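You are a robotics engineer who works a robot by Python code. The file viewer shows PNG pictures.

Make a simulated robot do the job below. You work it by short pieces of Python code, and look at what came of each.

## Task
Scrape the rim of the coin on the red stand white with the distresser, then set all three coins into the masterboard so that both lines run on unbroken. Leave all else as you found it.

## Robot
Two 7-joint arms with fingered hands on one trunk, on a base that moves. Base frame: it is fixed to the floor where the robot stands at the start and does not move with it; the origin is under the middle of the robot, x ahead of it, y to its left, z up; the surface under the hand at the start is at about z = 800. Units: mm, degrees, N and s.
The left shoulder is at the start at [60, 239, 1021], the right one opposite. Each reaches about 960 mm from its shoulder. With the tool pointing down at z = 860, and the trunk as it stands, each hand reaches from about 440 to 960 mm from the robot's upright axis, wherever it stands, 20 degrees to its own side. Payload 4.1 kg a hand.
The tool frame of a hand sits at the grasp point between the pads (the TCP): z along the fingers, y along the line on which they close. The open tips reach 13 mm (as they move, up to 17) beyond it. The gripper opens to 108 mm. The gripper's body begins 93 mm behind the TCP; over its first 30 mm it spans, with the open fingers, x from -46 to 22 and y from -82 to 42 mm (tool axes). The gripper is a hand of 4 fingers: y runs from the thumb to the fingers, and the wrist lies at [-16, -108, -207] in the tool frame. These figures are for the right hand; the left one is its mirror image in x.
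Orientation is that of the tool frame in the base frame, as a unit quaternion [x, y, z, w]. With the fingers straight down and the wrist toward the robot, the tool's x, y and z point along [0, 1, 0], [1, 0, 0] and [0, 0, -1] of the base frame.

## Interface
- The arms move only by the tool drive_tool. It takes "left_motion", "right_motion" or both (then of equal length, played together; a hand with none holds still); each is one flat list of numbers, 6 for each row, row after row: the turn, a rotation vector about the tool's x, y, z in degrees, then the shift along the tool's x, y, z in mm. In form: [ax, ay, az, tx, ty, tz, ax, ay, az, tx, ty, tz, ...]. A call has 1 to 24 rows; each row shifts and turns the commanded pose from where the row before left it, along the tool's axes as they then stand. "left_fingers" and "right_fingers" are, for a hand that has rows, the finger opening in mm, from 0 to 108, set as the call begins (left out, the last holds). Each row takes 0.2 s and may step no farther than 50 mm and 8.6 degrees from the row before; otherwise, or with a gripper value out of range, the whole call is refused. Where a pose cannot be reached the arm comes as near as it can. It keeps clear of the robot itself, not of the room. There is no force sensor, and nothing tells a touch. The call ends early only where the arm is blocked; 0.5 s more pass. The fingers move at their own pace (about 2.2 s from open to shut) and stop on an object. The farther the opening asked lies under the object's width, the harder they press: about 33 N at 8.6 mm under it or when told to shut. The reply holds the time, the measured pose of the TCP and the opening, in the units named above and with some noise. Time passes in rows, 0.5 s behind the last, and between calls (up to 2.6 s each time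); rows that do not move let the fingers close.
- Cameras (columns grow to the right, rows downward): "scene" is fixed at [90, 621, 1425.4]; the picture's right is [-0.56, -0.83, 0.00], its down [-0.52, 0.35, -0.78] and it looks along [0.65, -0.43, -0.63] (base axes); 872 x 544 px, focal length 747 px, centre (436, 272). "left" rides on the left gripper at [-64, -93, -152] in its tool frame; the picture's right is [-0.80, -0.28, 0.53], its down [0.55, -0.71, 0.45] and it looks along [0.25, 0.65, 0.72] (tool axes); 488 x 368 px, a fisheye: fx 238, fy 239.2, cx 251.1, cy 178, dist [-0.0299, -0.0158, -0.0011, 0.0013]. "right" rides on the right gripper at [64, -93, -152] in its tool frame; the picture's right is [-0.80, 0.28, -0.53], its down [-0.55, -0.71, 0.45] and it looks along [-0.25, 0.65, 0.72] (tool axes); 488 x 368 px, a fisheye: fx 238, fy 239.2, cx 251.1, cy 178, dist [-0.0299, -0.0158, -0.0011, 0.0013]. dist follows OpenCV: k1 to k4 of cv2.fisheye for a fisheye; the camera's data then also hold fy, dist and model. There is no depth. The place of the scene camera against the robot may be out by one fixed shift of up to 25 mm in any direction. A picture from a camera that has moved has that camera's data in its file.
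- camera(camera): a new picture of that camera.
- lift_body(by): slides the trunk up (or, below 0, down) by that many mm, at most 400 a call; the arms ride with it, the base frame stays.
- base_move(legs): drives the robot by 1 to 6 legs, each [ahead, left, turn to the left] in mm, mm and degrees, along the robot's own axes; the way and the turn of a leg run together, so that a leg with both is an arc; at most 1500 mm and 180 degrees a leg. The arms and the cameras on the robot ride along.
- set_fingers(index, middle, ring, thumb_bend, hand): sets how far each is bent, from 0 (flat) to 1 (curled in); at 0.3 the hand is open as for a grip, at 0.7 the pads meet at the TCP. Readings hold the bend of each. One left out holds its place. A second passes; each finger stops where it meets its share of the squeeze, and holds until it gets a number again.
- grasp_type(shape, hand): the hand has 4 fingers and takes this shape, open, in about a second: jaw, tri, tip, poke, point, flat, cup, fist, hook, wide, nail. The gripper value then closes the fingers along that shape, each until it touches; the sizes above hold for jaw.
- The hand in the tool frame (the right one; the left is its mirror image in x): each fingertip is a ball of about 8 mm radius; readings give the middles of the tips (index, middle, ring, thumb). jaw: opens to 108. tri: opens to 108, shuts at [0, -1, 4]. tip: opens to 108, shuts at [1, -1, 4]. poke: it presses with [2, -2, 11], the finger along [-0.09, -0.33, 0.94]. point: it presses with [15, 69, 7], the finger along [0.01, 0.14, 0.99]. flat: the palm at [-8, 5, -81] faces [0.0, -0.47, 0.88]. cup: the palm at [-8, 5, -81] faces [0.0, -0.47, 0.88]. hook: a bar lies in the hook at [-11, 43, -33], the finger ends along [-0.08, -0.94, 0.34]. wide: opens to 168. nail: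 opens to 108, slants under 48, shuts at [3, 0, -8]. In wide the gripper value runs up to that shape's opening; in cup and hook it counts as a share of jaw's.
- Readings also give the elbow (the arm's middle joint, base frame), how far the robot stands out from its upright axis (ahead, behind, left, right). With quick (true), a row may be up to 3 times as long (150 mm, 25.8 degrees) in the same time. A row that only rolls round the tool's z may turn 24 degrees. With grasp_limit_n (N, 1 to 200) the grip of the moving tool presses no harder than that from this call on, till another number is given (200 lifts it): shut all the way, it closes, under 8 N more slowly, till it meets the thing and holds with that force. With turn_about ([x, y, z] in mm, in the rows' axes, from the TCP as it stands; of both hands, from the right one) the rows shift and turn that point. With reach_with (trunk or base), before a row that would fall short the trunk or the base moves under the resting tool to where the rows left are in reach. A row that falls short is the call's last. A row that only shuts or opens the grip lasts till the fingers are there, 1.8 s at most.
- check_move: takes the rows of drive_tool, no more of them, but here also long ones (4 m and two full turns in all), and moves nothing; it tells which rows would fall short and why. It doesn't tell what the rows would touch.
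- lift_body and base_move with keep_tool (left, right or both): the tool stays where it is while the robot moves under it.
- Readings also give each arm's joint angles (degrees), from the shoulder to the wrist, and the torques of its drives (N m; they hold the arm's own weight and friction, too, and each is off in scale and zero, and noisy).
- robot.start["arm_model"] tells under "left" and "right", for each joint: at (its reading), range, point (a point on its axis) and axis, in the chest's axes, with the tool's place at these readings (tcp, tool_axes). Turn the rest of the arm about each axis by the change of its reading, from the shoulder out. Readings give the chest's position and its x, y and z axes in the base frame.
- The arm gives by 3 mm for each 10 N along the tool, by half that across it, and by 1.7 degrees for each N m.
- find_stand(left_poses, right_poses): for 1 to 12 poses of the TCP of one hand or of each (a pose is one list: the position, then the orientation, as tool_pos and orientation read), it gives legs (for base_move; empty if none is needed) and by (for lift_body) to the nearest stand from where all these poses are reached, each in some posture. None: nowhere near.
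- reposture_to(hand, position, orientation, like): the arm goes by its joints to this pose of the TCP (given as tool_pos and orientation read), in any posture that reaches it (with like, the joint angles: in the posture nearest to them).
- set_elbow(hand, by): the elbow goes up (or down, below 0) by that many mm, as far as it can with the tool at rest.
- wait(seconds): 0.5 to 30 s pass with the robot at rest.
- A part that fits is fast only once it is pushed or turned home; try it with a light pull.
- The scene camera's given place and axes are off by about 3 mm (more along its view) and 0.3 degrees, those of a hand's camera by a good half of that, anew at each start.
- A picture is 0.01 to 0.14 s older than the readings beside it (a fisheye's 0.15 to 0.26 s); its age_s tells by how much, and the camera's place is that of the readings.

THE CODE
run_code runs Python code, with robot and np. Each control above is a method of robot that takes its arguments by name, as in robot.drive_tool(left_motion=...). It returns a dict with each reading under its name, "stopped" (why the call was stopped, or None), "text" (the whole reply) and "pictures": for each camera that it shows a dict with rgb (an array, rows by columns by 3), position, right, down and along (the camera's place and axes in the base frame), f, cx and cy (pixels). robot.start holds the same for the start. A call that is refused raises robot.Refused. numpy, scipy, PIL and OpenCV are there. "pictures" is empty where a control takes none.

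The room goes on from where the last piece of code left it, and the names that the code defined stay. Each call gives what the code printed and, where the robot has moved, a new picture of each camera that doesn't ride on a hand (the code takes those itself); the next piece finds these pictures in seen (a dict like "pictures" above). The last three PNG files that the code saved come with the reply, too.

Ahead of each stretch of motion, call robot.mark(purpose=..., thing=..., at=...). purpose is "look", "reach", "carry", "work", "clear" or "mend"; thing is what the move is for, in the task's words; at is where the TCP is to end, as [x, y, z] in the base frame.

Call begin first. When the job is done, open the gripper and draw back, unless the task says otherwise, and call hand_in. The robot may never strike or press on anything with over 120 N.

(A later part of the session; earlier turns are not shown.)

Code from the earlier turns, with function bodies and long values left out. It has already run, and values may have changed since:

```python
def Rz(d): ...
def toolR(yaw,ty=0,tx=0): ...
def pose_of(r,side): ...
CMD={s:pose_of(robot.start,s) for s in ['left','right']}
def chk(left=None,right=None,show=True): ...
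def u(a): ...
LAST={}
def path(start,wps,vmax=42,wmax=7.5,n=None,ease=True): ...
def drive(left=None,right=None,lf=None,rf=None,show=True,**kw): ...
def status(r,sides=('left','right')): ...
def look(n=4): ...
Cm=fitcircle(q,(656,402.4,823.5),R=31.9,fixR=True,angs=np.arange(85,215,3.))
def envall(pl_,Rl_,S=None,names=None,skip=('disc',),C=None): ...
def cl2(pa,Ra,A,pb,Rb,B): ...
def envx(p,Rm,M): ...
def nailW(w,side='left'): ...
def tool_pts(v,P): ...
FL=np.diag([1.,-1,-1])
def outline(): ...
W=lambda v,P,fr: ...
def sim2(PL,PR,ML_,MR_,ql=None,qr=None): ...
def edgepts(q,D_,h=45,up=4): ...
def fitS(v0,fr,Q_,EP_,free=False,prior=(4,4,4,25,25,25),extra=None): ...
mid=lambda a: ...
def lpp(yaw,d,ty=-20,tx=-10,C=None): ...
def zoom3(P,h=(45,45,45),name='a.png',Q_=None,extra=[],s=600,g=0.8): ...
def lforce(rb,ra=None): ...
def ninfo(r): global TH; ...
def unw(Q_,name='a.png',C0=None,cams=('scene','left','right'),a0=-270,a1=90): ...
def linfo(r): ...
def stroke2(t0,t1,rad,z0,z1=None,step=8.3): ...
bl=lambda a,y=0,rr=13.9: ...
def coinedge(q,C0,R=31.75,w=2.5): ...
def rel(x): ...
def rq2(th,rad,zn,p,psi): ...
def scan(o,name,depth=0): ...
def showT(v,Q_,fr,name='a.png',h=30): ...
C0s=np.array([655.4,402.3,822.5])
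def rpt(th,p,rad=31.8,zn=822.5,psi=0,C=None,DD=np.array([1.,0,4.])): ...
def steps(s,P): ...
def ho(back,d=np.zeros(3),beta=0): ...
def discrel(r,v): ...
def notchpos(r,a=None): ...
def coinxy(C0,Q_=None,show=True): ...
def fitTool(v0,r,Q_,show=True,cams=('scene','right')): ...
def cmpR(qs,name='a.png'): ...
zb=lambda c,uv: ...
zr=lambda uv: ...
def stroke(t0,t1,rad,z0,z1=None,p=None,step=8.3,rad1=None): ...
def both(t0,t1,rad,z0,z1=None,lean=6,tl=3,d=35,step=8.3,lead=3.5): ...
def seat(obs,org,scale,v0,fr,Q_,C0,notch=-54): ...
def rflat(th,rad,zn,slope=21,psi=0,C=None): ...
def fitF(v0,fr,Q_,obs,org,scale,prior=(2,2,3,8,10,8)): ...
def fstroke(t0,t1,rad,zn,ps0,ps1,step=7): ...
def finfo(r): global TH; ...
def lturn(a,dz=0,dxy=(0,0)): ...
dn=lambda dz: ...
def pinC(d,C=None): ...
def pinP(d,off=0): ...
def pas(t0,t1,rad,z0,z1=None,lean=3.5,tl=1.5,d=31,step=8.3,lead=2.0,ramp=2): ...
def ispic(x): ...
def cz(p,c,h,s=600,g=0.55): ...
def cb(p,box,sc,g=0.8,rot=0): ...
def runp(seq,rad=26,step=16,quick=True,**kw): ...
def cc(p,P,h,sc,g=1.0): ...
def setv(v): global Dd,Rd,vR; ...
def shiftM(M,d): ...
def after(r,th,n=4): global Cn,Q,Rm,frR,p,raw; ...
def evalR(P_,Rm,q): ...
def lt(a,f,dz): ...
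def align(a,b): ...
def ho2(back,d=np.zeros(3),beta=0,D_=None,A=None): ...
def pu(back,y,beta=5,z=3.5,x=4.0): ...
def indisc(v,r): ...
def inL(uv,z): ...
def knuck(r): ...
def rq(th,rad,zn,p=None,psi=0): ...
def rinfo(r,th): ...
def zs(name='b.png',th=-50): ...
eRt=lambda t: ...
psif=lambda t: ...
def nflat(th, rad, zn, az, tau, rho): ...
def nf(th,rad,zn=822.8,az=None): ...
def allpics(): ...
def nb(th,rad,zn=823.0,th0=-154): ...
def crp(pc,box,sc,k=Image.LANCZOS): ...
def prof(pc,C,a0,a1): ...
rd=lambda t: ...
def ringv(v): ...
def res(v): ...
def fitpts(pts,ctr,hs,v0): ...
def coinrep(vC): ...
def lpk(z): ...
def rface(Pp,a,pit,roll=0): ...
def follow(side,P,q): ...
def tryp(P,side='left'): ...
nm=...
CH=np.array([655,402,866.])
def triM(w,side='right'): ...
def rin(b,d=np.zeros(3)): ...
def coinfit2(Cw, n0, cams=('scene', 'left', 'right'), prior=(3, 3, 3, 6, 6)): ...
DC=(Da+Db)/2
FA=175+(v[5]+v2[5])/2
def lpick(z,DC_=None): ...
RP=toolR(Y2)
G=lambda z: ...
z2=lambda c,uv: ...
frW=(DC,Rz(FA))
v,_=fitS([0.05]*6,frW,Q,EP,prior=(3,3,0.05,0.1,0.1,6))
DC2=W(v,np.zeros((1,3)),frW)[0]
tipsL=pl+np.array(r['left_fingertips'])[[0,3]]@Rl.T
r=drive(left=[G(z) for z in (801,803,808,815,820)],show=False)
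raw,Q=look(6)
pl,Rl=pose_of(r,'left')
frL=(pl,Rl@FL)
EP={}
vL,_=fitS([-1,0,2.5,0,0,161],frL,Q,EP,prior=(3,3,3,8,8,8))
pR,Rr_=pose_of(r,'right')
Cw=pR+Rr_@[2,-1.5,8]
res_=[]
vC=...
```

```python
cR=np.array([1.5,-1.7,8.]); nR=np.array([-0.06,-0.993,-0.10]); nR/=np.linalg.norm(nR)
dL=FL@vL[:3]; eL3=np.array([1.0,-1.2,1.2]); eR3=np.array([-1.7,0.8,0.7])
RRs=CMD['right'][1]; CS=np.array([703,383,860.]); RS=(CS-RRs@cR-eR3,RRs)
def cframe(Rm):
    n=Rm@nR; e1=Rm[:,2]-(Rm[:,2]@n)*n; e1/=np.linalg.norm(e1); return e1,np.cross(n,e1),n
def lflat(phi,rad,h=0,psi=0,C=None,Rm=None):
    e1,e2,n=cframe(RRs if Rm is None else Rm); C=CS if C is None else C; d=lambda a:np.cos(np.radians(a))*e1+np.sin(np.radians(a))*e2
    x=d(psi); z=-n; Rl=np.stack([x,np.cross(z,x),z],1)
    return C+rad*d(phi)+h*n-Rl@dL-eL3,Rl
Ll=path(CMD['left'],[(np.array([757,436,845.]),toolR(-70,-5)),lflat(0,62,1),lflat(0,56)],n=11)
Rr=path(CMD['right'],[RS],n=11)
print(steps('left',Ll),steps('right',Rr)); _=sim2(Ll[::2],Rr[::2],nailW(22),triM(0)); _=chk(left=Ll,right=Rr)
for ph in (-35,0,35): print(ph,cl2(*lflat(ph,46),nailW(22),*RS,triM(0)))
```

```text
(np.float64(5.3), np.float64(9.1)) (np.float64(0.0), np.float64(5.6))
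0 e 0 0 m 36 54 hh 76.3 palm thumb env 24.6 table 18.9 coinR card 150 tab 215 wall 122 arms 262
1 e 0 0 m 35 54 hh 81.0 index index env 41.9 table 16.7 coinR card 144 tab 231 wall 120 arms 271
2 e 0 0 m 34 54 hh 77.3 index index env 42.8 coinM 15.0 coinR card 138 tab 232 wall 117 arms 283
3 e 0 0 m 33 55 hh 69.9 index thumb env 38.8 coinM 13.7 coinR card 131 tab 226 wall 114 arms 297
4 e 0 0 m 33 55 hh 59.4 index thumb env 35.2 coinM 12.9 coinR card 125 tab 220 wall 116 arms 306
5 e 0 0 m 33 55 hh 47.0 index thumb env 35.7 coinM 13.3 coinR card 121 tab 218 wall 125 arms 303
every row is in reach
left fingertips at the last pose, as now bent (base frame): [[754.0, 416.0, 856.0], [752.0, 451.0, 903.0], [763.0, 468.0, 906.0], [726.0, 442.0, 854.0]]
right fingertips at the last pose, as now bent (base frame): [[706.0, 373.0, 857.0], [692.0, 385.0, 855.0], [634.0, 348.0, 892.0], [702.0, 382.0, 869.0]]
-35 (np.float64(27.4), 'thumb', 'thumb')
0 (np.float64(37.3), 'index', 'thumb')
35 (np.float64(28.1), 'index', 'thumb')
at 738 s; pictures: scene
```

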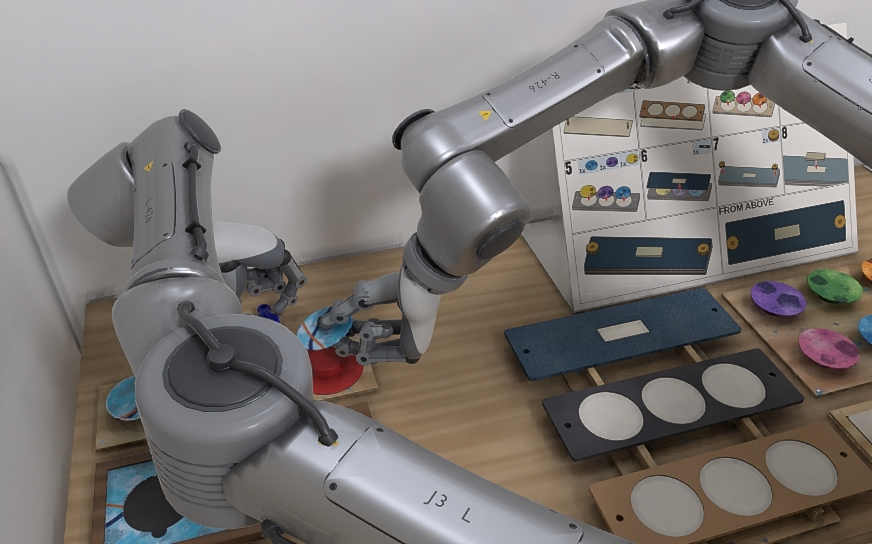

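```python
r=drive(Ll,Rr)
def both(n=6,show=True,name='a.png',hs=(42,75,55)):
    global raw,Q,vL,vC,pl,Rl,pR,Rr_,frL,Cm,nm,Dm,EP
    r=LAST['r']; raw,Q=look(n); pl,Rl=pose_of(r,'left'); pR,Rr_=pose_of(r,'right'); frL=(pl,Rl@FL)
    Cw=pR+Rr_@cR; out={}
    for c in ('left','right','scene'):
        try: out[c]=coinfit2(Cw,Rr_@nR,(c,),prior=(2,2,2,6,6))
        except Exception as e: print(c,'no coin')
    EP={}
    for c,h_ in (('left',45),('right',30),('scene',22)):
        e_,col=edgepts(Q[c],W(vL,np.zeros((1,3)),frL)[0],h=h_)
        if len(e_): EP[c]=e_[(col[:,0]-col[:,2])>13]
    EP={c:e for c,e in EP.items() if len(e)>4}; print({c:len(e) for c,e in EP.items()})
    ctr=(Cw+W(vL,np.zeros((1,3)),frL)[0])/2
    e1,e2,n_=cframe(Rr_); ring=np.array([Cw+n_*0.5+31.75*(np.cos(a)*e1+np.sin(a)*e2) for a in np.radians(np.arange(0,360,6))])
    if show: zoom3(ctr,hs,name,extra=[(ring,(255,255,0)),(W(vL,outline(),frL),(0,255,0))],g=0.7)
    Dm=W(vL,np.zeros((1,3)),frL)[0]; d=Dm-Cw; print('model: disc rad %.1f phi %.0f h %.1f'%(np.hypot(d@e1,d@e2),np.degrees(np.arctan2(d@e2,d@e1)),d@n_))
    return out
out=both()
vL2,_=fitS(vL,frL,Q,EP,prior=(3,3,3,8,8,8))
```

```text
t 741.9 stopped None chest [42.3, 135.8, 1012.8]
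left [739.3 428.1 847. ] err [ 0.4 -0.1  1.3] rot [-0.4 -0.1  0. ] w 23.3 tips [[-2.9, 18.3, -8.4], [9.6, -3.1, -61.3], [26.5, -5.1, -69.4], [0.3, -18.7, -8.6]] bend [0.7, 1.0, 1.0, 0.29] 
   q [90.7, 52.5, -85.5, 74.8, 131.7, -49.1, -20.8] tau [26.18, 8.47, 11.39, -1.55, -0.21, 0.56, 0.16]
right [696.2 377.8 861.2] err [-2.   0.6  0.5] rot [ 0.  -0.2  0.5] w 0.0 tips [[9.3, 3.5, 3.0], [-9.1, 4.8, 4.3], [-27.1, -3.6, -71.3], [0.8, -8.9, 3.2]] bend [0.7, 0.7, 1.0, 0.7] 
   q [101.0, 33.4, -91.1, 83.3, -93.0, 51.5, 39.2] tau [31.96, 5.49, 5.96, -1.39, 0.51, -0.65, -0.12]
coin [704.8 383.2 858.4] n [0.1 0.3 0.9] [82] 0.1
coin [704.9 382.2 860.8] n [0.1 0.2 1. ] [56] 0.1
coin [703.3 383.  859.4] n [0.1 0.3 1. ] [68] 0.16
{'left': 40, 'right': 37, 'scene': 30}
model: disc rad 56.6 phi 1 h 0.4
v [ -3.9  -1.2  -1.9   6.6  -3.1 158. ] sd [0.1 0.1 0.1 0.7 0.7 0.6] shape [14.7  3.4  1.6 24.7  7.5  6. ] rms 0.4 107
at 742 s; pictures: scene, a.png
```

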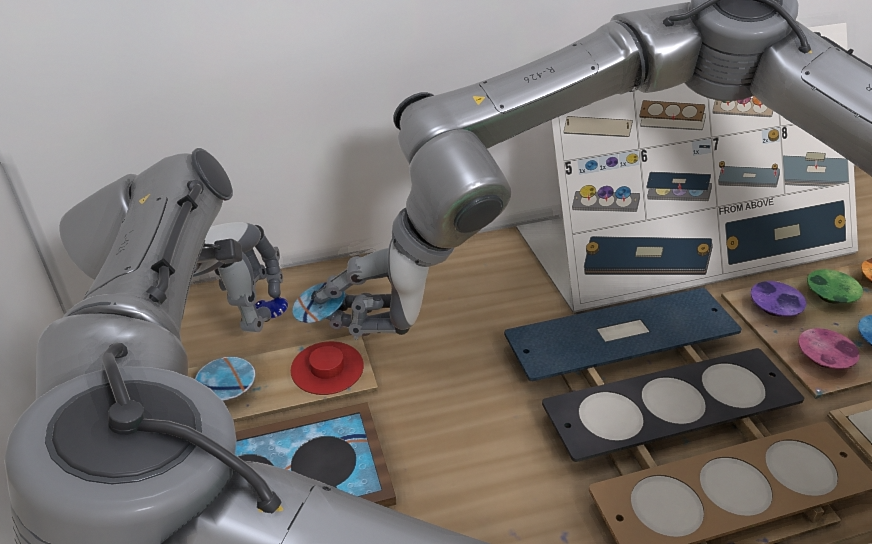

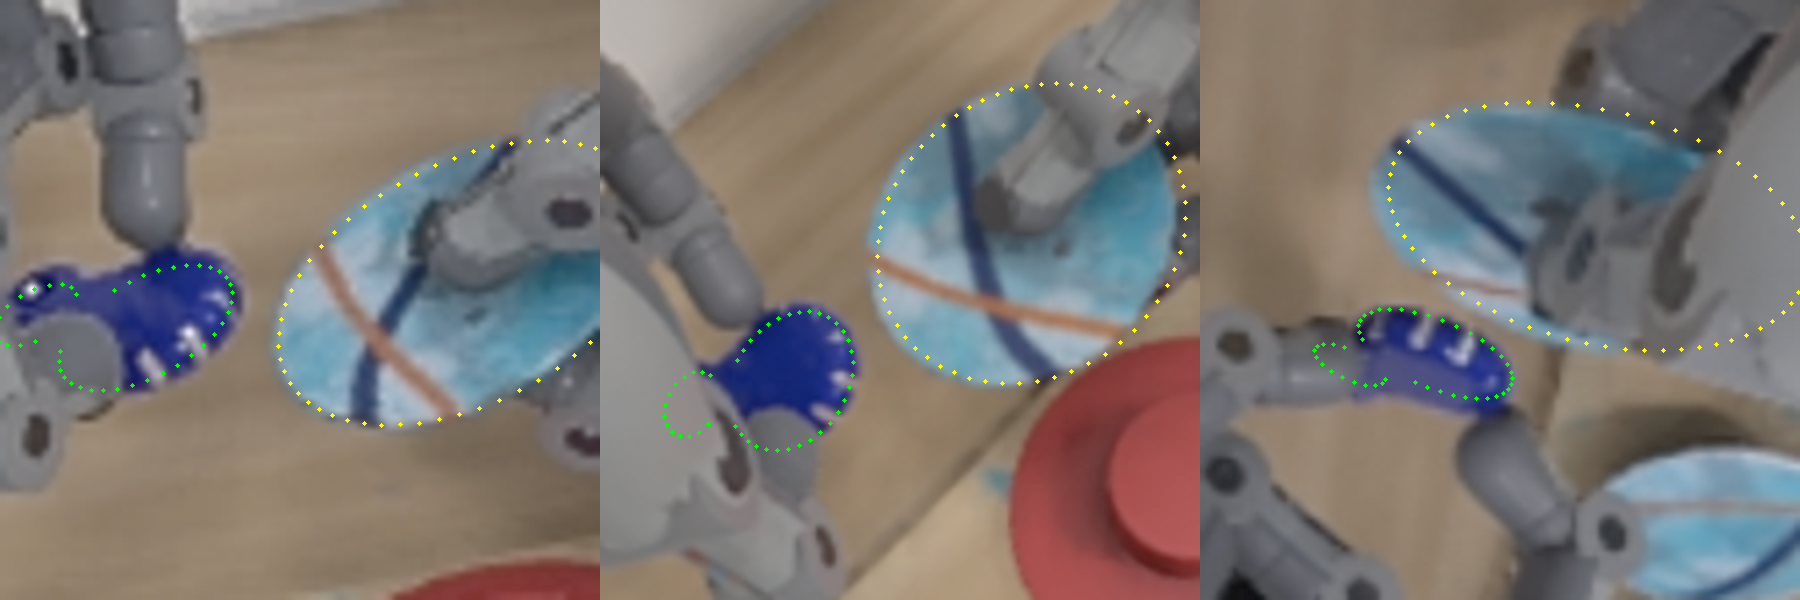

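```python
vL=(vL+vL2*2)/3; rLfree=LAST['r']; rRfree=LAST['r']
robot.mark(purpose='work',thing='rim of the coin from the red stand, scraped with the distresser',at=lflat(0,47,-2)[0].round().tolist())
P=[lflat(-3,52,-1.3),lflat(-8,49.3,-2),lflat(-14,47.8,-2),lflat(-18,47.2,-2)]+[lflat(ph,47.2,-2) for ph in (-12,-4,4,12,18,12,4,-4)]
r=drive(left=P); status(r,['right'])
out=both(); vL2,_=fitS(vL,frL,Q,EP,prior=(3,3,3,8,8,8))
```

```text
t 744.8 stopped None chest [42.4, 135.7, 1013.3]
left [735.8 419.7 847.7] err [0.4 0.5 1.3] rot [-0.4 -0.1  0. ] w 21.8 tips [[-2.9, 18.3, -8.4], [9.1, -3.0, -62.6], [27.6, -3.4, -71.4], [0.3, -18.7, -8.6]] bend [0.71, 1.0, 1.0, 0.28] 
   q [91.3, 52.7, -86.3, 76.7, 131.3, -47.7, -19.4] tau [27.34, 7.38, 11.28, -0.83, 0.23, 0.47, 0.2]
t 744.8 stopped None chest [42.4, 135.7, 1013.3]
right [695.6 376.9 861.9] err [-2.6 -0.3  1.2] rot [-0.1 -0.1  0.3] w 0.0 tips [[9.8, 3.3, 4.1], [-8.9, 5.5, 4.6], [-27.1, -3.6, -71.3], [0.8, -8.9, 3.2]] bend [0.71, 0.7, 1.0, 0.7] 
   q [101.0, 33.4, -91.2, 83.4, -93.0, 51.5, 39.4] tau [31.99, 5.84, 6.6, -2.06, 0.35, -1.2, -0.15]
coin [705.7 381.2 858.4] n [0.2 0.3 0.9] [71] 0.1
coin [703.1 382.2 861.7] n [0.2 0.3 0.9] [38] 0.11
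coin [701.2 382.8 860.6] n [0.2 0.3 0.9] [53] 0.16
{'left': 30, 'right': 35, 'scene': 23}
model: disc rad 48.7 phi -2 h -0.5
v [ -3.9  -0.6  -1.9 -12.8  -1.8 159.4] sd [0.2 0.1 0.1 0.7 1.1 0.6] shape [14.7  3.4  1.6 24.7  7.5  6. ] rms 0.67 88
at 745 s; pictures: scene, a.png
```

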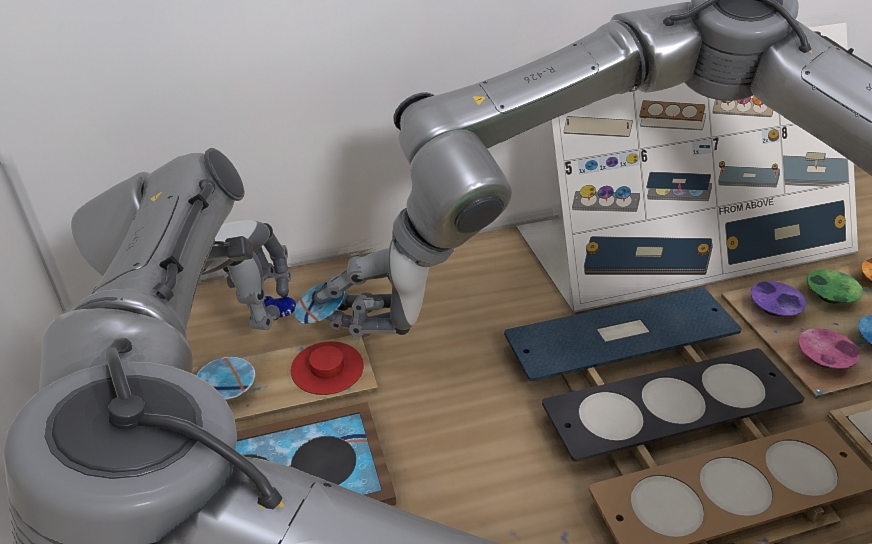

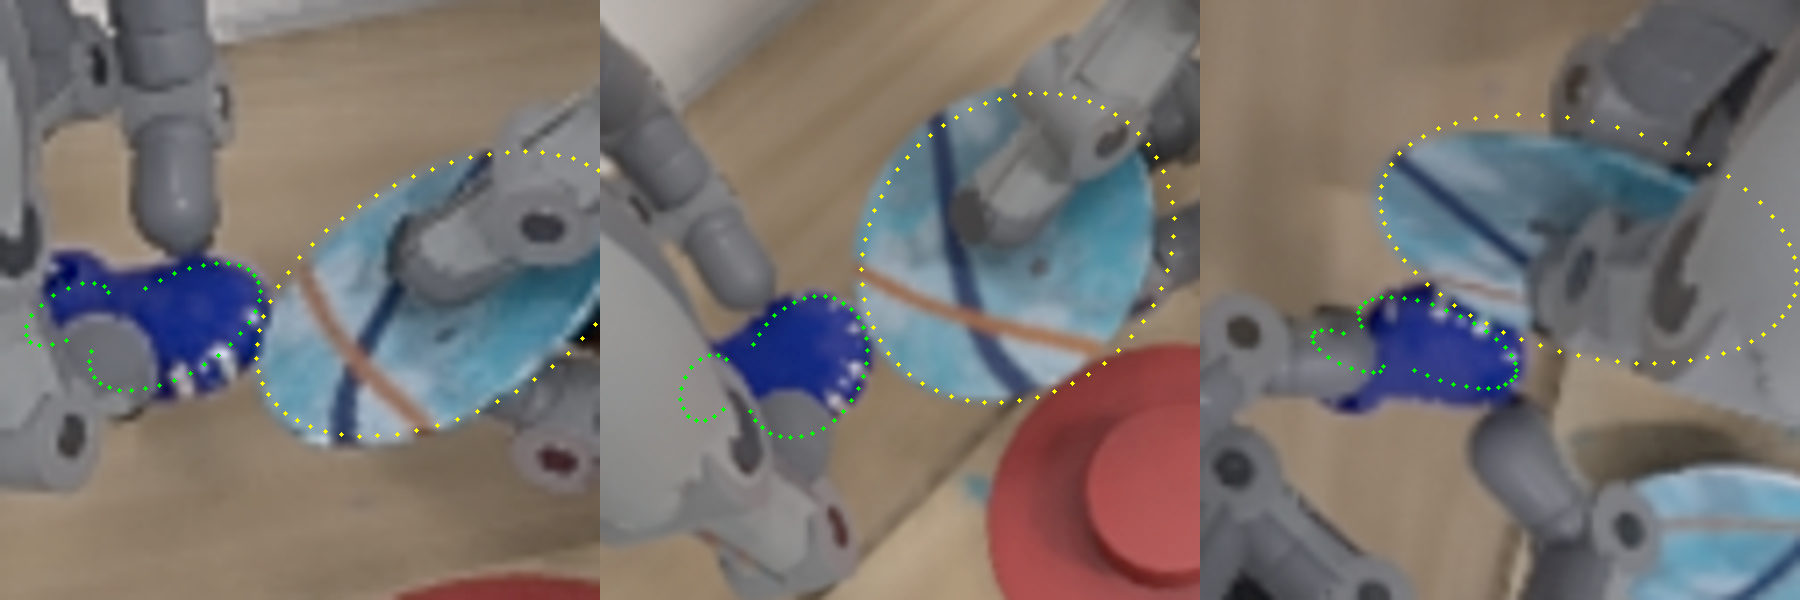

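```python
P=[lflat(ph,47.4,-1.2) for ph in (-12,-18)]
for k in range(4):
    P+=[lflat(ph,47.4,-1.0) for ph in ((-10,-1,8,17) if k%2==0 else (9,0,-9,-18))]
P+=[lflat(ph,47.4,-1.0) for ph in (-10,-1,8,17,26)]
r=drive(left=P); status(r,['right'])
out=both(); zoom3(CS+28*cframe(RRs)[0],(30,55,40),'b.png')
```

```text
t 749.9 stopped None chest [42.0, 135.9, 1012.9]
left [715.  432.4 849.2] err [0.5 0.5 1.9] rot [-0.5 -0.4 -0. ] w 21.2 tips [[-2.9, 18.3, -8.4], [9.4, -3.1, -61.9], [28.0, -5.0, -70.0], [0.3, -18.7, -8.6]] bend [0.71, 1.0, 1.0, 0.28] 
   q [91.4, 56.7, -87.2, 82.2, 131.1, -46.1, -18.5] tau [24.48, 7.51, 12.08, -2.25, 0.07, 0.43, 0.06]
t 749.9 stopped None chest [42.0, 135.9, 1012.9]
right [695.5 377.1 862. ] err [-2.7 -0.1  1.3] rot [-0.  -0.2  0.4] w 0.0 tips [[9.0, 3.4, 3.7], [-10.5, 5.4, 4.3], [-27.1, -3.6, -71.3], [0.8, -8.9, 3.2]] bend [0.7, 0.71, 1.0, 0.7] 
   q [101.0, 33.4, -91.1, 83.4, -93.0, 51.5, 39.3] tau [31.59, 5.72, 7.23, -2.14, 0.5, -0.86, -0.15]
coin [703.4 382.7 859.3] n [0.2 0.3 0.9] [68] 0.1
coin [702.7 382.5 860.6] n [0.2 0.3 0.9] [44] 0.11
coin [701.8 383.2 859.5] n [0.2 0.3 0.9] [55] 0.12
{'left': 31, 'right': 34, 'scene': 27}
model: disc rad 49.3 phi 26 h 1.0
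at 750 s; pictures: scene, a.png, b.png
```

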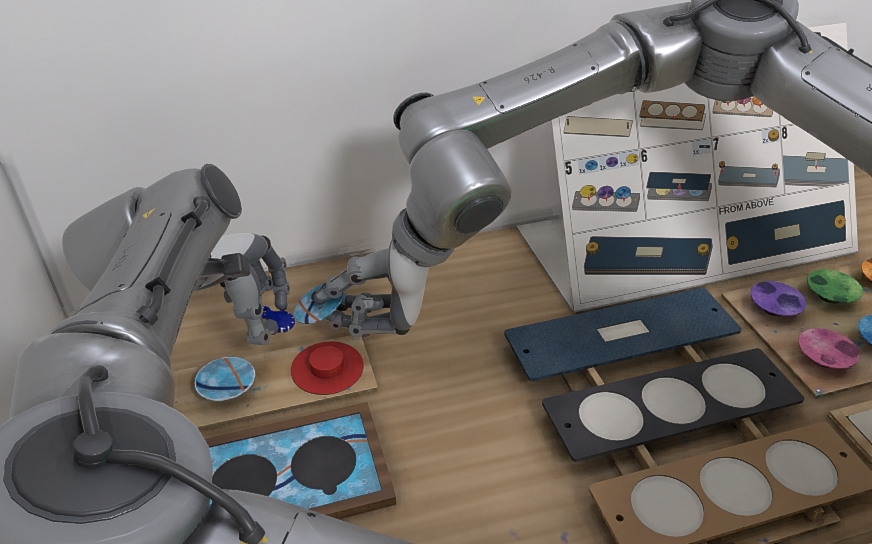

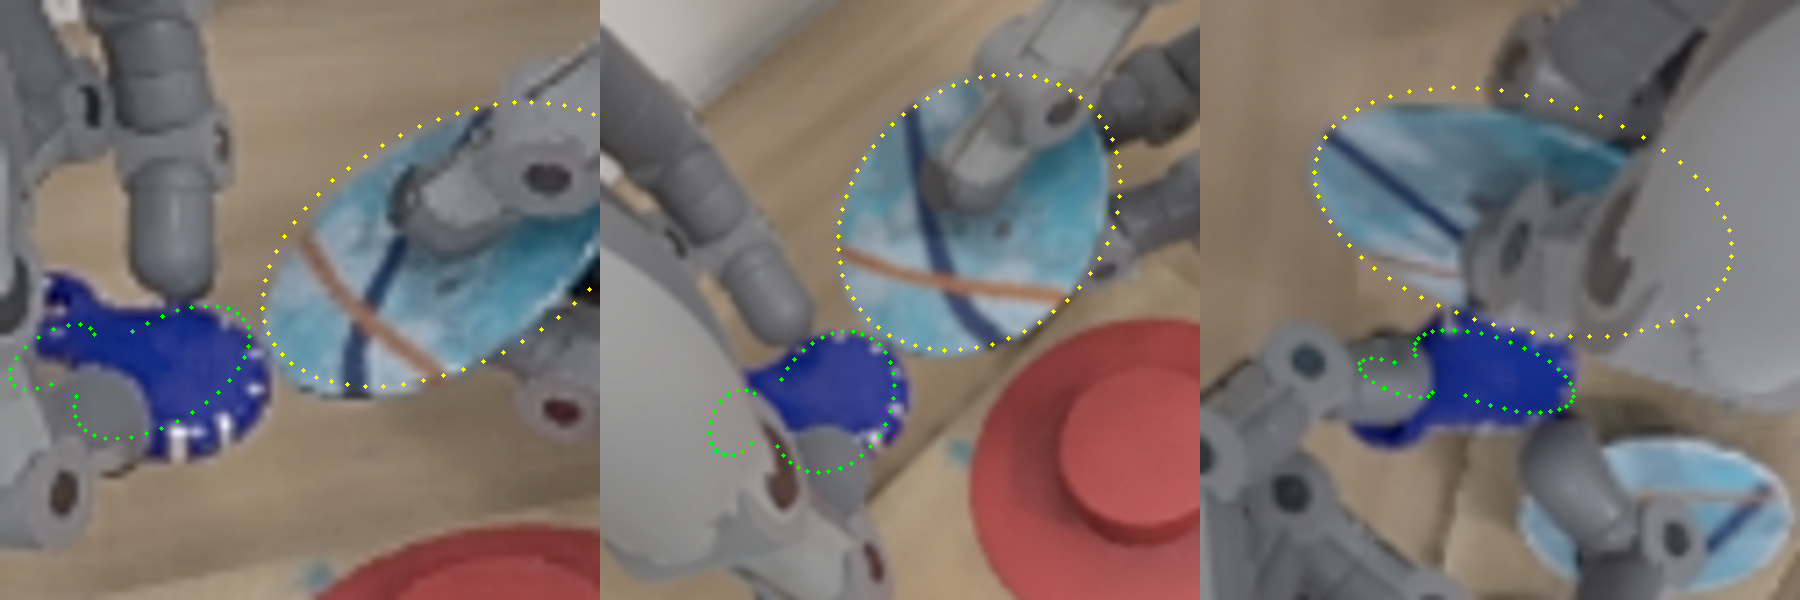

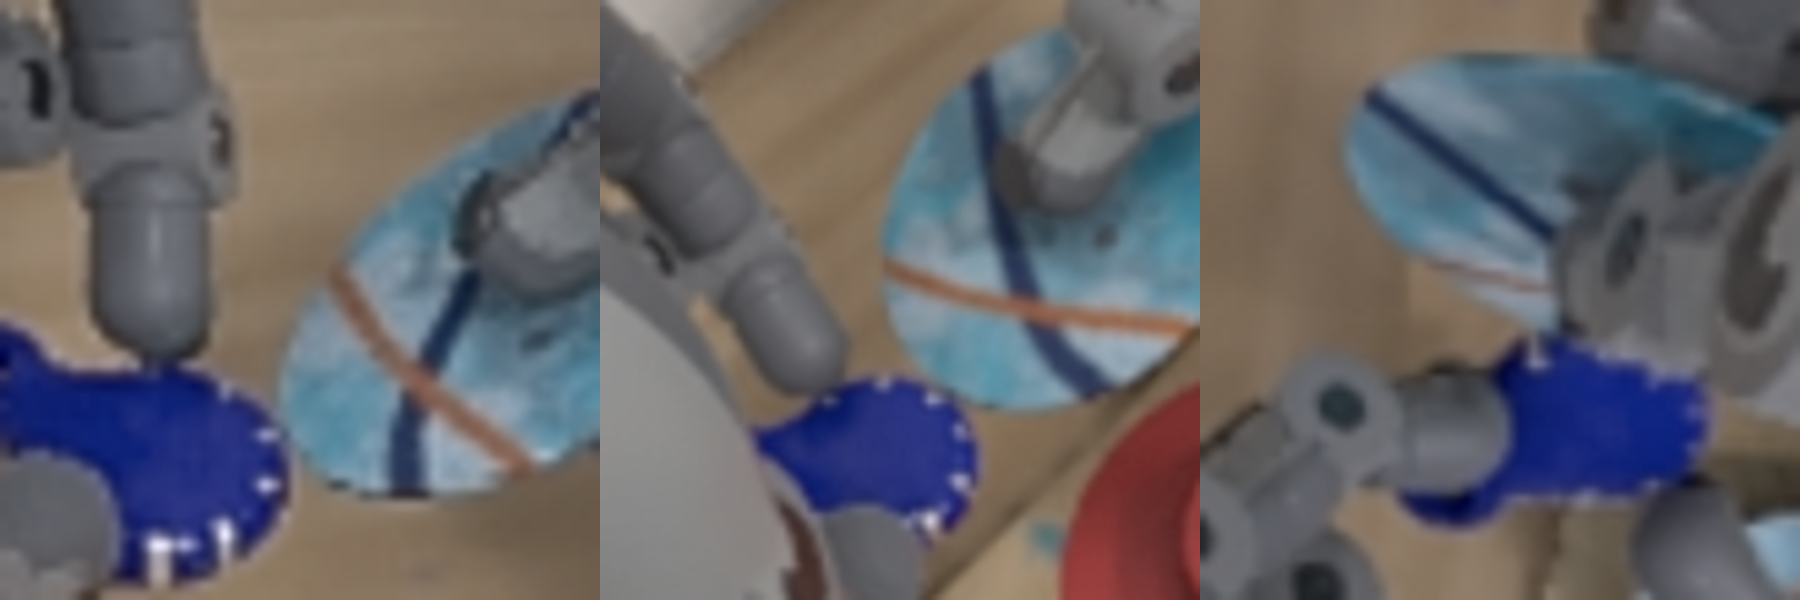

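```python
best=[]
for v0 in ([-3,-1,-3,0,-25,160],[-3,-1,-3,-25,0,160],[-3,-1,-3,-25,-25,160]):
    v_,_=fitS(v0,frL,Q,EP,prior=(3,3,3,25,25,12)); best.append(v_)
vT=best[0]; print('front, ring in left frame',[(FL@tool_pts(vT,np.array([p_]))[0]).round(1) for p_ in ([15.,0,0],[-24.7,0,0],[0,15,0],[0,-15,0])])
showT(vT,Q,frL,h=40)
YP=-32; RPo=toolR(YP)
def lpost(z,off=(0,0)): return np.r_[C0s[:2]-(RPo@np.array([-1.0+off[0],0.8+off[1],0]))[:2]-np.array([0.3,-0.5]),z],RPo
RRs2=rface(CH,56,21)[1]
e1,e2,n_=cframe(RRs2); print(e1.round(2),n_.round(2))
Rw2=(np.array([596,312,858.]),RRs2)
Rr=path(CMD['right'],[(CMD['right'][0]+[-30,-40,6],RRs),Rw2],n=9)
Ll=[CMD['left']]*2+path(CMD['left'],[(CMD['left'][0]+[-8,6,4],CMD['left'][1]),lpost(846)],n=9)
print(steps('left',Ll),steps('right',Rr)); _=sim2(Ll[::2],Rr[::2],nailW(22),triM(0)); _=chk(left=Ll+[lpost(820)],right=Rr+[Rr[-1]]*3)
```

```text
v [ -3.8  -2.4  -5.4 -35.9 -14.1 157.3] sd [0.1 0.1 0.1 0.1 1.5 0.5] shape [14.7  3.4  1.6 24.7  7.5  6. ] rms 0.56 92
v [ -3.6  -2.   -5.3 -34.8 -10.8 155.7] sd [0.1 0.1 0.2 0.8 1.6 0.5] shape [14.7  3.4  1.6 24.7  7.5  6. ] rms 0.53 92
v [ -3.5  -1.9  -5.3 -34.9  -9.5 155.6] sd [0.1 0.1 0.2 0.8 1.7 0.5] shape [14.7  3.4  1.6 24.7  7.5  6. ] rms 0.53 92
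front, ring in left frame [array([-16.6,  -2.7,  11.3]), array([17.3, 10.8, -4.3]), array([-7.8, 16.4,  8.9]), array([  0.1, -11.7,   1.9])]
[ 0.5  0.8 -0.3] [0.1 0.2 1. ]
(np.float64(2.9), np.float64(11.1)) (np.float64(1.9), np.float64(18.6))
0 e 0 0 m 33 55 hh 38.9 index thumb env 33.1 coinM 16.2 coinR card 121 tab 220 wall 129 arms 309
1 e 0 0 m 33 53 hh 71.3 index thumb env 34.1 coinM 29.0 coinR card 126 tab 223 wall 126 arms 342
2 e 0 0 m 38 46 hh 92.0 index thumb env 36.9 coinM 26.7 album card 131 tab 230 wall 140 arms 353
3 e 0 0 m 43 39 hh 107.3 index thumb env 30.6 coinR 12.3 album card 137 tab 236 wall 145 arms 349
4 e 0 0 m 29 36 hh 102.4 index thumb env 25.7 coinR 4.5 album card 141 tab 239 wall 164 arms 321
5 e 0 0 m 24 36 hh 88.2 thumb thumb env 23.2 coinR 4.5 album card 141 tab 238 wall 173 arms 293
every row is in reach
left fingertips at the last pose, as now bent (base frame): [[670.0, 392.0, 829.0], [657.0, 413.0, 883.0], [666.0, 430.0, 891.0], [639.0, 413.0, 830.0]]
right fingertips at the last pose, as now bent (base frame): [[604.0, 309.0, 853.0], [588.0, 319.0, 852.0], [537.0, 273.0, 888.0], [599.0, 317.0, 866.0]]
at 750 s; pictures: scene, a.png
```

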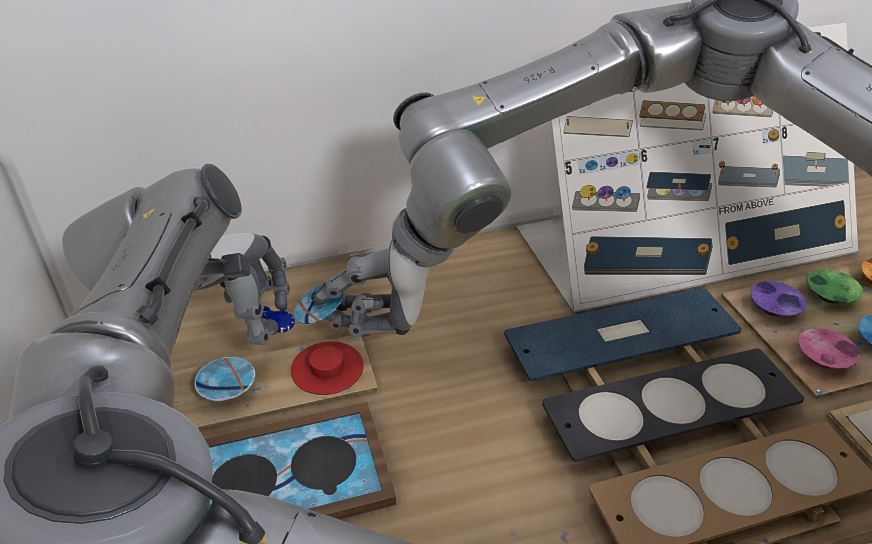

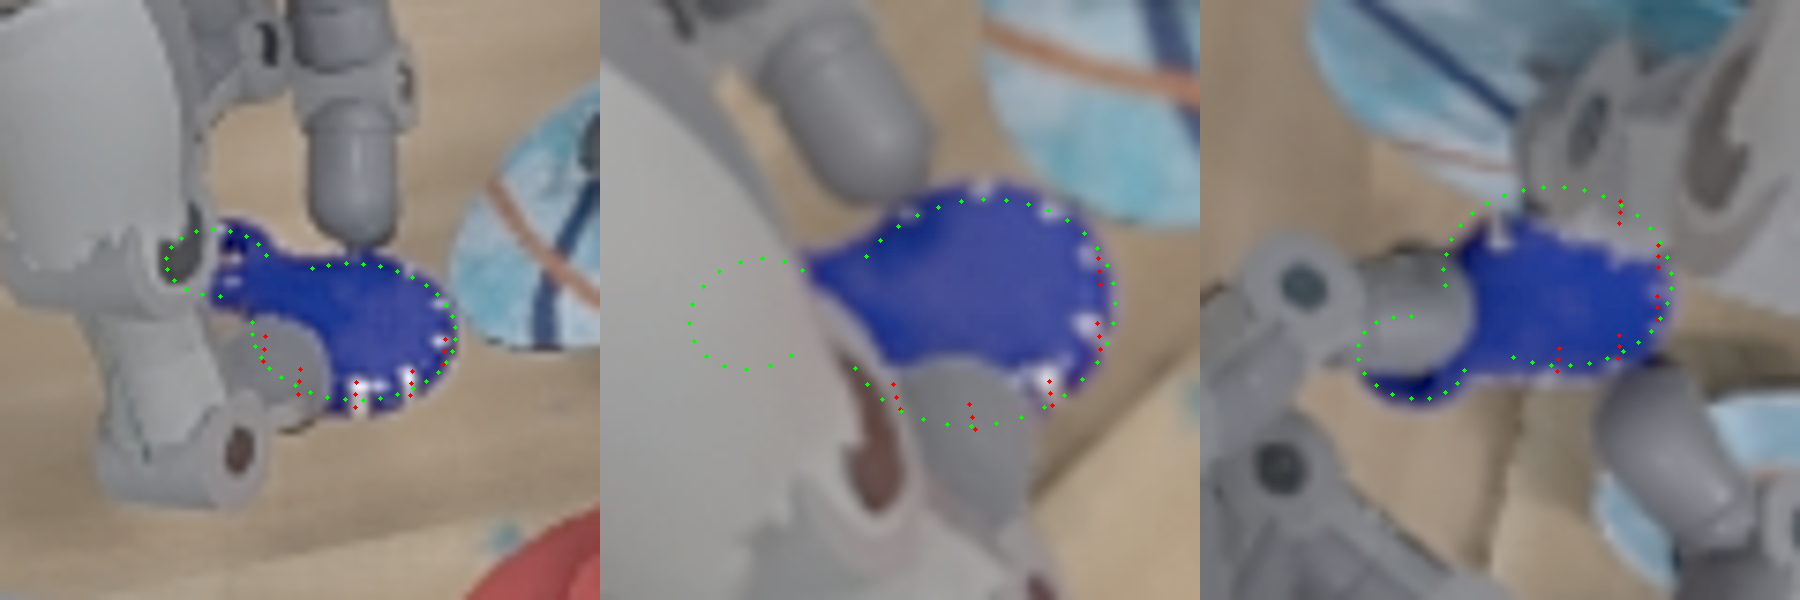

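```python
Rw2=(np.array([610,330,872.]),RRs2)
Rr=path(CMD['right'],[(CMD['right'][0]+[-30,-34,8],RRs),Rw2],n=8)
OF=(-2.0,0.5)
Ll=[CMD['left']]*2+path(CMD['left'],[(CMD['left'][0]+[-8,6,4],CMD['left'][1]),lpost(845,OF)],n=8)+[lpost(z,OF) for z in (840,836,833,830.5,828.5)]
print(envx(*Rw2,triM(0)),steps('left',Ll),steps('right',Rr))
robot.mark(purpose='mend',thing='distresser, tipped in the nails, steadied on the red post',at=lpost(822,OF)[0].round().tolist())
r=drive(Ll,Rr)
raw,Q=look(5); pl,Rl=pose_of(r,'left'); frL=(pl,Rl@FL)
DP=np.r_[C0s[:2],824.9]; frW=(DP,Rz(YP-90-22)); EP={}
for c,h_ in (('left',45),('right',30),('scene',22)):
    e_,col=edgepts(Q[c],DP,h=h_)
    if len(e_): EP[c]=e_[(col[:,0]-col[:,2])>13]
EP={c:e for c,e in EP.items() if len(e)>4}
v,_=fitS([0.05]*6,frW,Q,EP,prior=(3,3,1,6,6,8)); DC2=W(v,np.zeros((1,3)),frW)[0]; print(DC2,'disc in left frame',((DC2-pl)@Rl).round(1))
zoom3(DP,(32,48,40),extra=[(W(v,outline(),frW),(0,255,0))],g=0.7)
```

```text
(np.float64(26.2), 'album', 'index') (np.float64(3.4), np.float64(11.8)) (np.float64(2.3), np.float64(17.4))
t 753.4 stopped None chest [40.7, 136.4, 1011.6]
left [656.1 406.3 831.1] err [0.5 0.3 2.6] rot [-0.4 -0.1 -0.3] w 22.1 tips [[-2.1, 18.1, -7.4], [9.4, -3.1, -61.9], [28.0, -3.9, -69.9], [0.3, -18.7, -8.6]] bend [0.71, 1.0, 1.0, 0.29] 
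   q [111.3, 60.3, -121.4, 113.9, 76.7, -19.9, 42.2] tau [22.93, 4.1, 10.96, -3.64, -0.66, 0.58, 0.14]
right [609.6 331.7 873.3] err [-0.4  1.7  1.3] rot [-0.1  0.2  0.4] w 0.0 tips [[9.0, 3.4, 3.7], [-10.5, 5.4, 4.3], [-27.1, -3.6, -71.3], [0.8, -8.9, 3.2]] bend [0.7, 0.71, 1.0, 0.7] 
   q [102.8, 42.7, -90.8, 104.3, -97.4, 49.9, 45.4] tau [28.54, 4.77, 6.86, -1.6, 0.41, -0.65, -0.07]
v [-1.7  1.   0.6 -3.6  3.7  4.6] sd [0.1 0.1 0.2 0.6 0.6 0.5] shape [14.7  3.4  1.6 24.7  7.5  6. ] rms 0.49 74
[657.4 402.4 825.5] disc in left frame [-2.6  3.1  5.6]
at 753 s; pictures: scene, a.png
```

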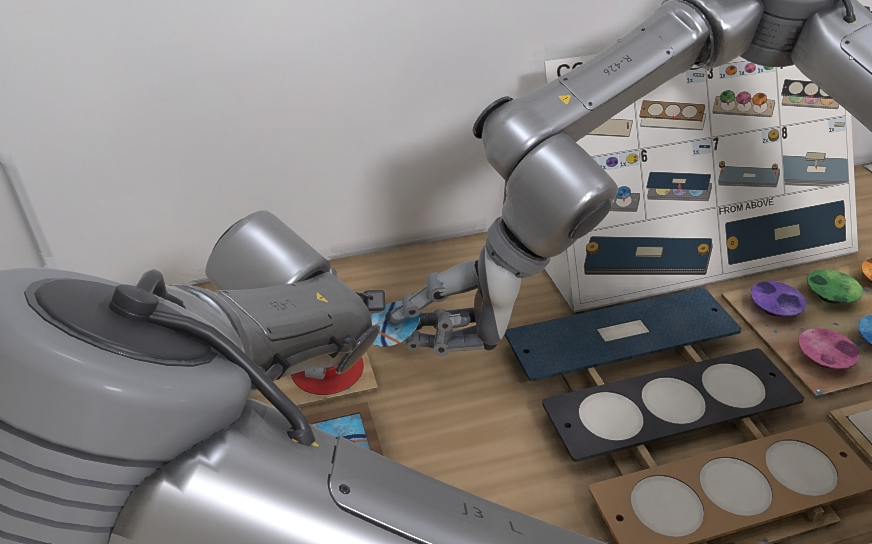

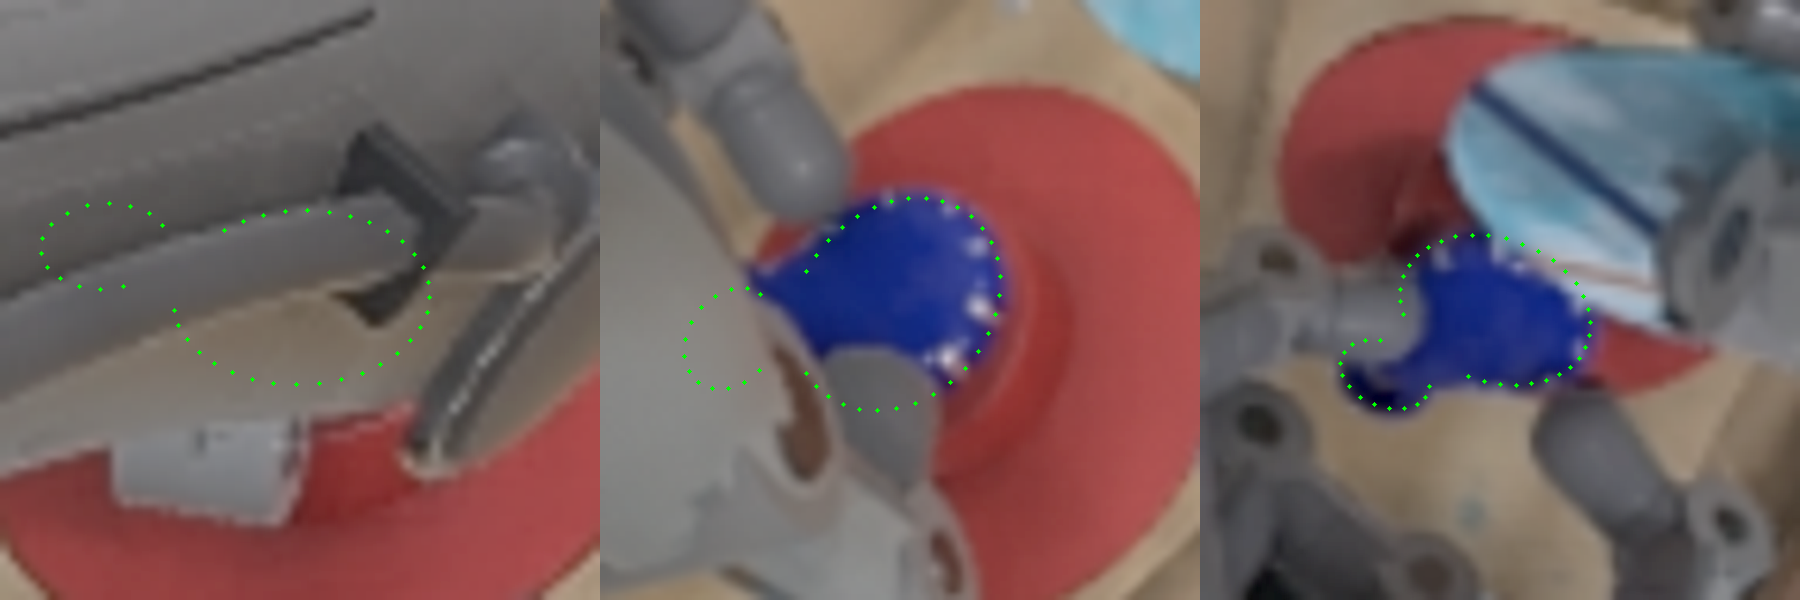

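```python
rLfree=LAST['r']; p0,R0_=CMD['left']
DP=np.array([657.0,402.2,824.9]); eR3=np.array([-1.6,0.8,0.9])
def rcoin(az,gap,zc=825.0,Rm=None):
    # coin's rim toward the disc's edge; az = azimuth from the disc's centre to the contact
    Rm=RRs2 if Rm is None else Rm; n=Rm@nR; d=-u(az); e=d-(d@n)*n; e/=np.linalg.norm(e)
    C=np.r_[DP[:2],zc]+(14.7+gap)*u(az)-31.75*e
    return C-Rm@cR-eR3,Rm
for az in (-150,-135,-122,-108,-95): 
    P_,Rm=rcoin(az,0); print(az,(P_+eR3).round(),envall(P_+eR3,Rm,triM(0)[1],triM(0)[0],skip=(),C=np.array([900,900,0.])),cl2(p0,R0_,nailW(22),P_+eR3,Rm,triM(0)))
Ll=[(p0+[0,0,-dz],R0_) for dz in (1.5,3,4.5,5.5)]
Rr=path(CMD['right'],[rcoin(-122,16,832),rcoin(-122,7,826)],n=7)
robot.mark(purpose='work',thing='rim of the coin from the red stand, drawn along the distresser',at=rcoin(-122,0)[0].round().tolist())
r=drive(Ll,Rr); rRfree=r
def both2(n=6,name='a.png',hs=(42,62,50)):
    global raw,Q,pl,Rl,pR,Rr_,EP,vD,DP2,outC
    r=LAST['r']; raw,Q=look(n); pl,Rl=pose_of(r,'left'); pR,Rr_=pose_of(r,'right'); Cw=pR+Rr_@cR; outC={}
    for c in ('left','right'):
        try: outC[c]=coinfit2(Cw,Rr_@nR,(c,),prior=(2,2,2,8,8))
        except Exception as e: print(c,'no coin')
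    EP={}
    for c,h_ in (('left',45),('right',30)):
        e_,col=edgepts(Q[c],DP,h=h_)
        if len(e_): EP[c]=e_[(col[:,0]-col[:,2])>13]
    for c in EP:
        try:
            vD,_=fitS([0.05]*6,frW,Q,{c:EP[c]},prior=(3,3,0.1,0.5,0.5,8)); DP2=W(vD,np.zeros((1,3)),frW)[0]
            C_,n_,_=outC[c]; d=(DP2-C_); d[2]=0; d/=np.linalg.norm(d); e=d-(d@n_)*n_; e/=np.linalg.norm(e); X=C_+31.75*e
            print(c,'disc',DP2.round(1),'gap %.1f rim z %.1f tilt %.0f'%(np.linalg.norm((X-DP2)[:2])-14.7,X[2],np.degrees(np.arccos(n_[2]))))
        except Exception as e: print(c,'fail',e)
    zoom3((Cw+DP)/2,hs,name,g=0.7)
frW=(DP,Rz(YP-90-18)); both2()
```

```text
-150 [611. 374. 833.] (np.float64(4.4), 'table', 'index') (np.float64(27.1), 'thumb', 'thumb')
-135 [618. 365. 834.] (np.float64(5.6), 'table', 'index') (np.float64(32.6), 'thumb', 'thumb')
-122 [627. 358. 835.] (np.float64(6.2), 'table', 'index') (np.float64(35.4), 'index', 'thumb')
-108 [637. 353. 835.] (np.float64(6.3), 'table', 'index') (np.float64(31.7), 'index', 'thumb')
-95 [648. 351. 834.] (np.float64(6.0), 'table', 'index') (np.float64(27.2), 'index', 'thumb')
t 755.3 stopped None chest [40.2, 136.3, 1011.6]
left [657.  406.1 827.8] err [1.4 0.1 4.8] rot [-0.7 -0.4 -0.1] w 22.7 tips [[-2.1, 18.1, -7.4], [9.3, -3.1, -62.5], [28.5, -4.6, -71.2], [0.3, -18.7, -8.6]] bend [0.71, 1.0, 1.0, 0.29] 
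   q [110.6, 60.3, -121.1, 113.8, 75.3, -19.8, 43.0] tau [19.52, 3.25, 9.05, -2.23, -0.35, 0.01, 0.11]
right [623.9 352.2 836.4] err [-0.8  0.8  1.6] rot [-0.1  0.2  0.4] w 0.0 tips [[9.0, 3.4, 3.7], [-10.5, 5.4, 4.3], [-27.1, -3.6, -71.3], [0.8, -8.9, 3.2]] bend [0.7, 0.71, 1.0, 0.7] 
   q [99.6, 38.2, -91.8, 99.2, -100.3, 48.2, 45.1] tau [29.93, 5.66, 6.76, -1.61, 0.3, -0.56, -0.06]
coin [631.2 358.1 834.2] n [0.1 0.3 0.9] [77] 0.11
coin [630.2 357.4 835. ] n [0.1 0.3 0.9] [39] 0.09
v [ 1.8  1.4  0.  -0.   0.1  0. ] sd [0.  0.2 0.1 0.5 0.5 4.2] shape [14.7  3.4  1.6 24.7  7.5  6. ] rms 0.6 34
left disc [656.5 400.  824.9] gap 4.4 rim z 823.6 tilt 20
v [ 4.1  2.3  0.  -0.   0.1 -1.4] sd [0.3 0.3 0.1 0.5 0.4 0.8] shape [14.7  3.4  1.6 24.7  7.5  6. ] rms 0.38 31
right disc [655.3 397.8 824.9] gap 2.7 rim z 824.8 tilt 19
at 755 s; pictures: scene, a.png
```

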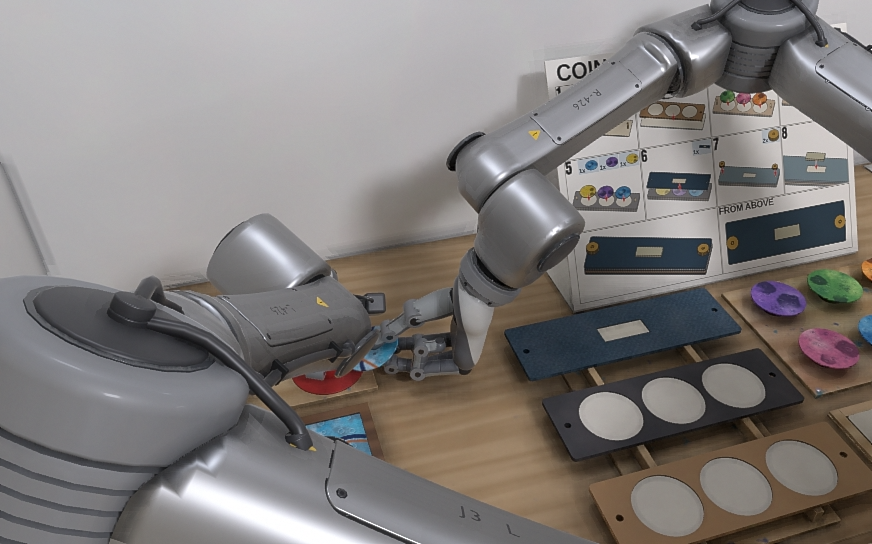

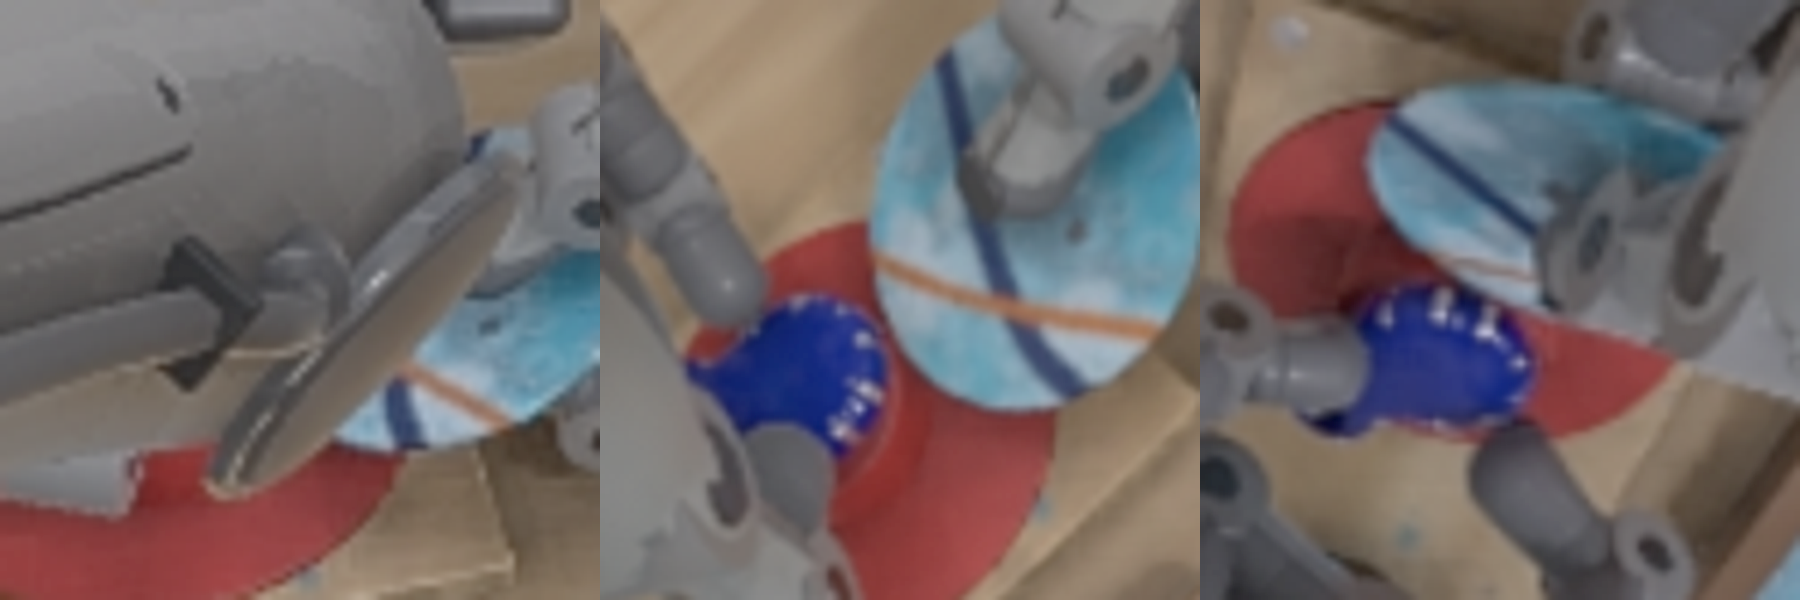

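```python
RRs2=rface(CH,56,19)[1]; DP=np.array([656.0,399.6,824.9])
print(envall(rcoin(-140,0,826.5)[0]+eR3,RRs2,triM(0)[1],triM(0)[0],skip=(),C=np.array([900,900,0.])))
# the measured gap was 3.5 at a commanded 7 with the old DP; with DP moved by 2.7 toward the coin the offset left is 0.8
P=[rcoin(-122,4.0,826.8),rcoin(-128,1.6,826.8),rcoin(-136,0.2,826.8),rcoin(-140,-0.4,826.8)]
P+=[rcoin(a,-0.4,826.8) for a in (-132,-123,-114,-105,-113,-122,-131,-140,-132,-123)]
r=drive(right=P,rf=0,grasp_limit_n=24); status(r,['left']); print((pose_of(r,'right')[0]-CMD['right'][0]-eR3)@u(-123))
both2()
```

```text
(np.float64(3.8), 'table', 'index')
t 758.6 stopped None chest [40.8, 136.5, 1013.4]
right [624.4 355.2 835.5] err [-2.4 -0.   1.3] rot [0.1 0.1 0.4] w 0.0 tips [[8.5, 4.8, 4.4], [-11.5, 3.6, 2.5], [-27.1, -3.6, -71.3], [1.1, -8.4, 2.7]] bend [0.7, 0.71, 1.0, 0.7] 
   q [99.7, 38.0, -92.5, 99.9, -103.2, 46.3, 47.7] tau [29.41, 4.54, 7.29, -1.46, 0.25, -0.83, -0.04]
t 758.6 stopped None chest [40.8, 136.5, 1013.4]
left [658.1 404.8 827.8] err [ 2.5 -1.2  4.8] rot [-0.7 -0.4 -0.1] w 22.3 tips [[-2.1, 18.1, -7.4], [9.3, -3.1, -62.5], [28.5, -4.6, -71.2], [0.3, -18.7, -8.6]] bend [0.71, 1.0, 1.0, 0.29] 
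   q [110.4, 60.3, -121.1, 113.7, 75.1, -19.8, 43.1] tau [19.15, 3.05, 9.1, -1.14, -0.3, 0.19, 0.1]
1.1569894277118262
coin [631.7 361.  834.8] n [0.1 0.3 0.9] [68] 0.1
coin [631.9 361.2 834.6] n [0.1 0.2 1. ] [40] 0.15
v [ 1.   1.3  0.  -0.   0.1 -1.7] sd [0.  0.2 0.1 0.5 0.5 4. ] shape [14.7  3.4  1.6 24.7  7.5  6. ] rms 0.58 28
left disc [657.1 400.6 824.9] gap 2.1 rim z 825.3 tilt 18
v [ 2.7  2.4  0.   0.  -0.1 -3.5] sd [0.3 0.2 0.1 0.5 0.5 0.6] shape [14.7  3.4  1.6 24.7  7.5  6. ] rms 0.18 27
right disc [656.5 398.6 824.9] gap -0.4 rim z 825.9 tilt 16
at 759 s; pictures: scene, a.png
```

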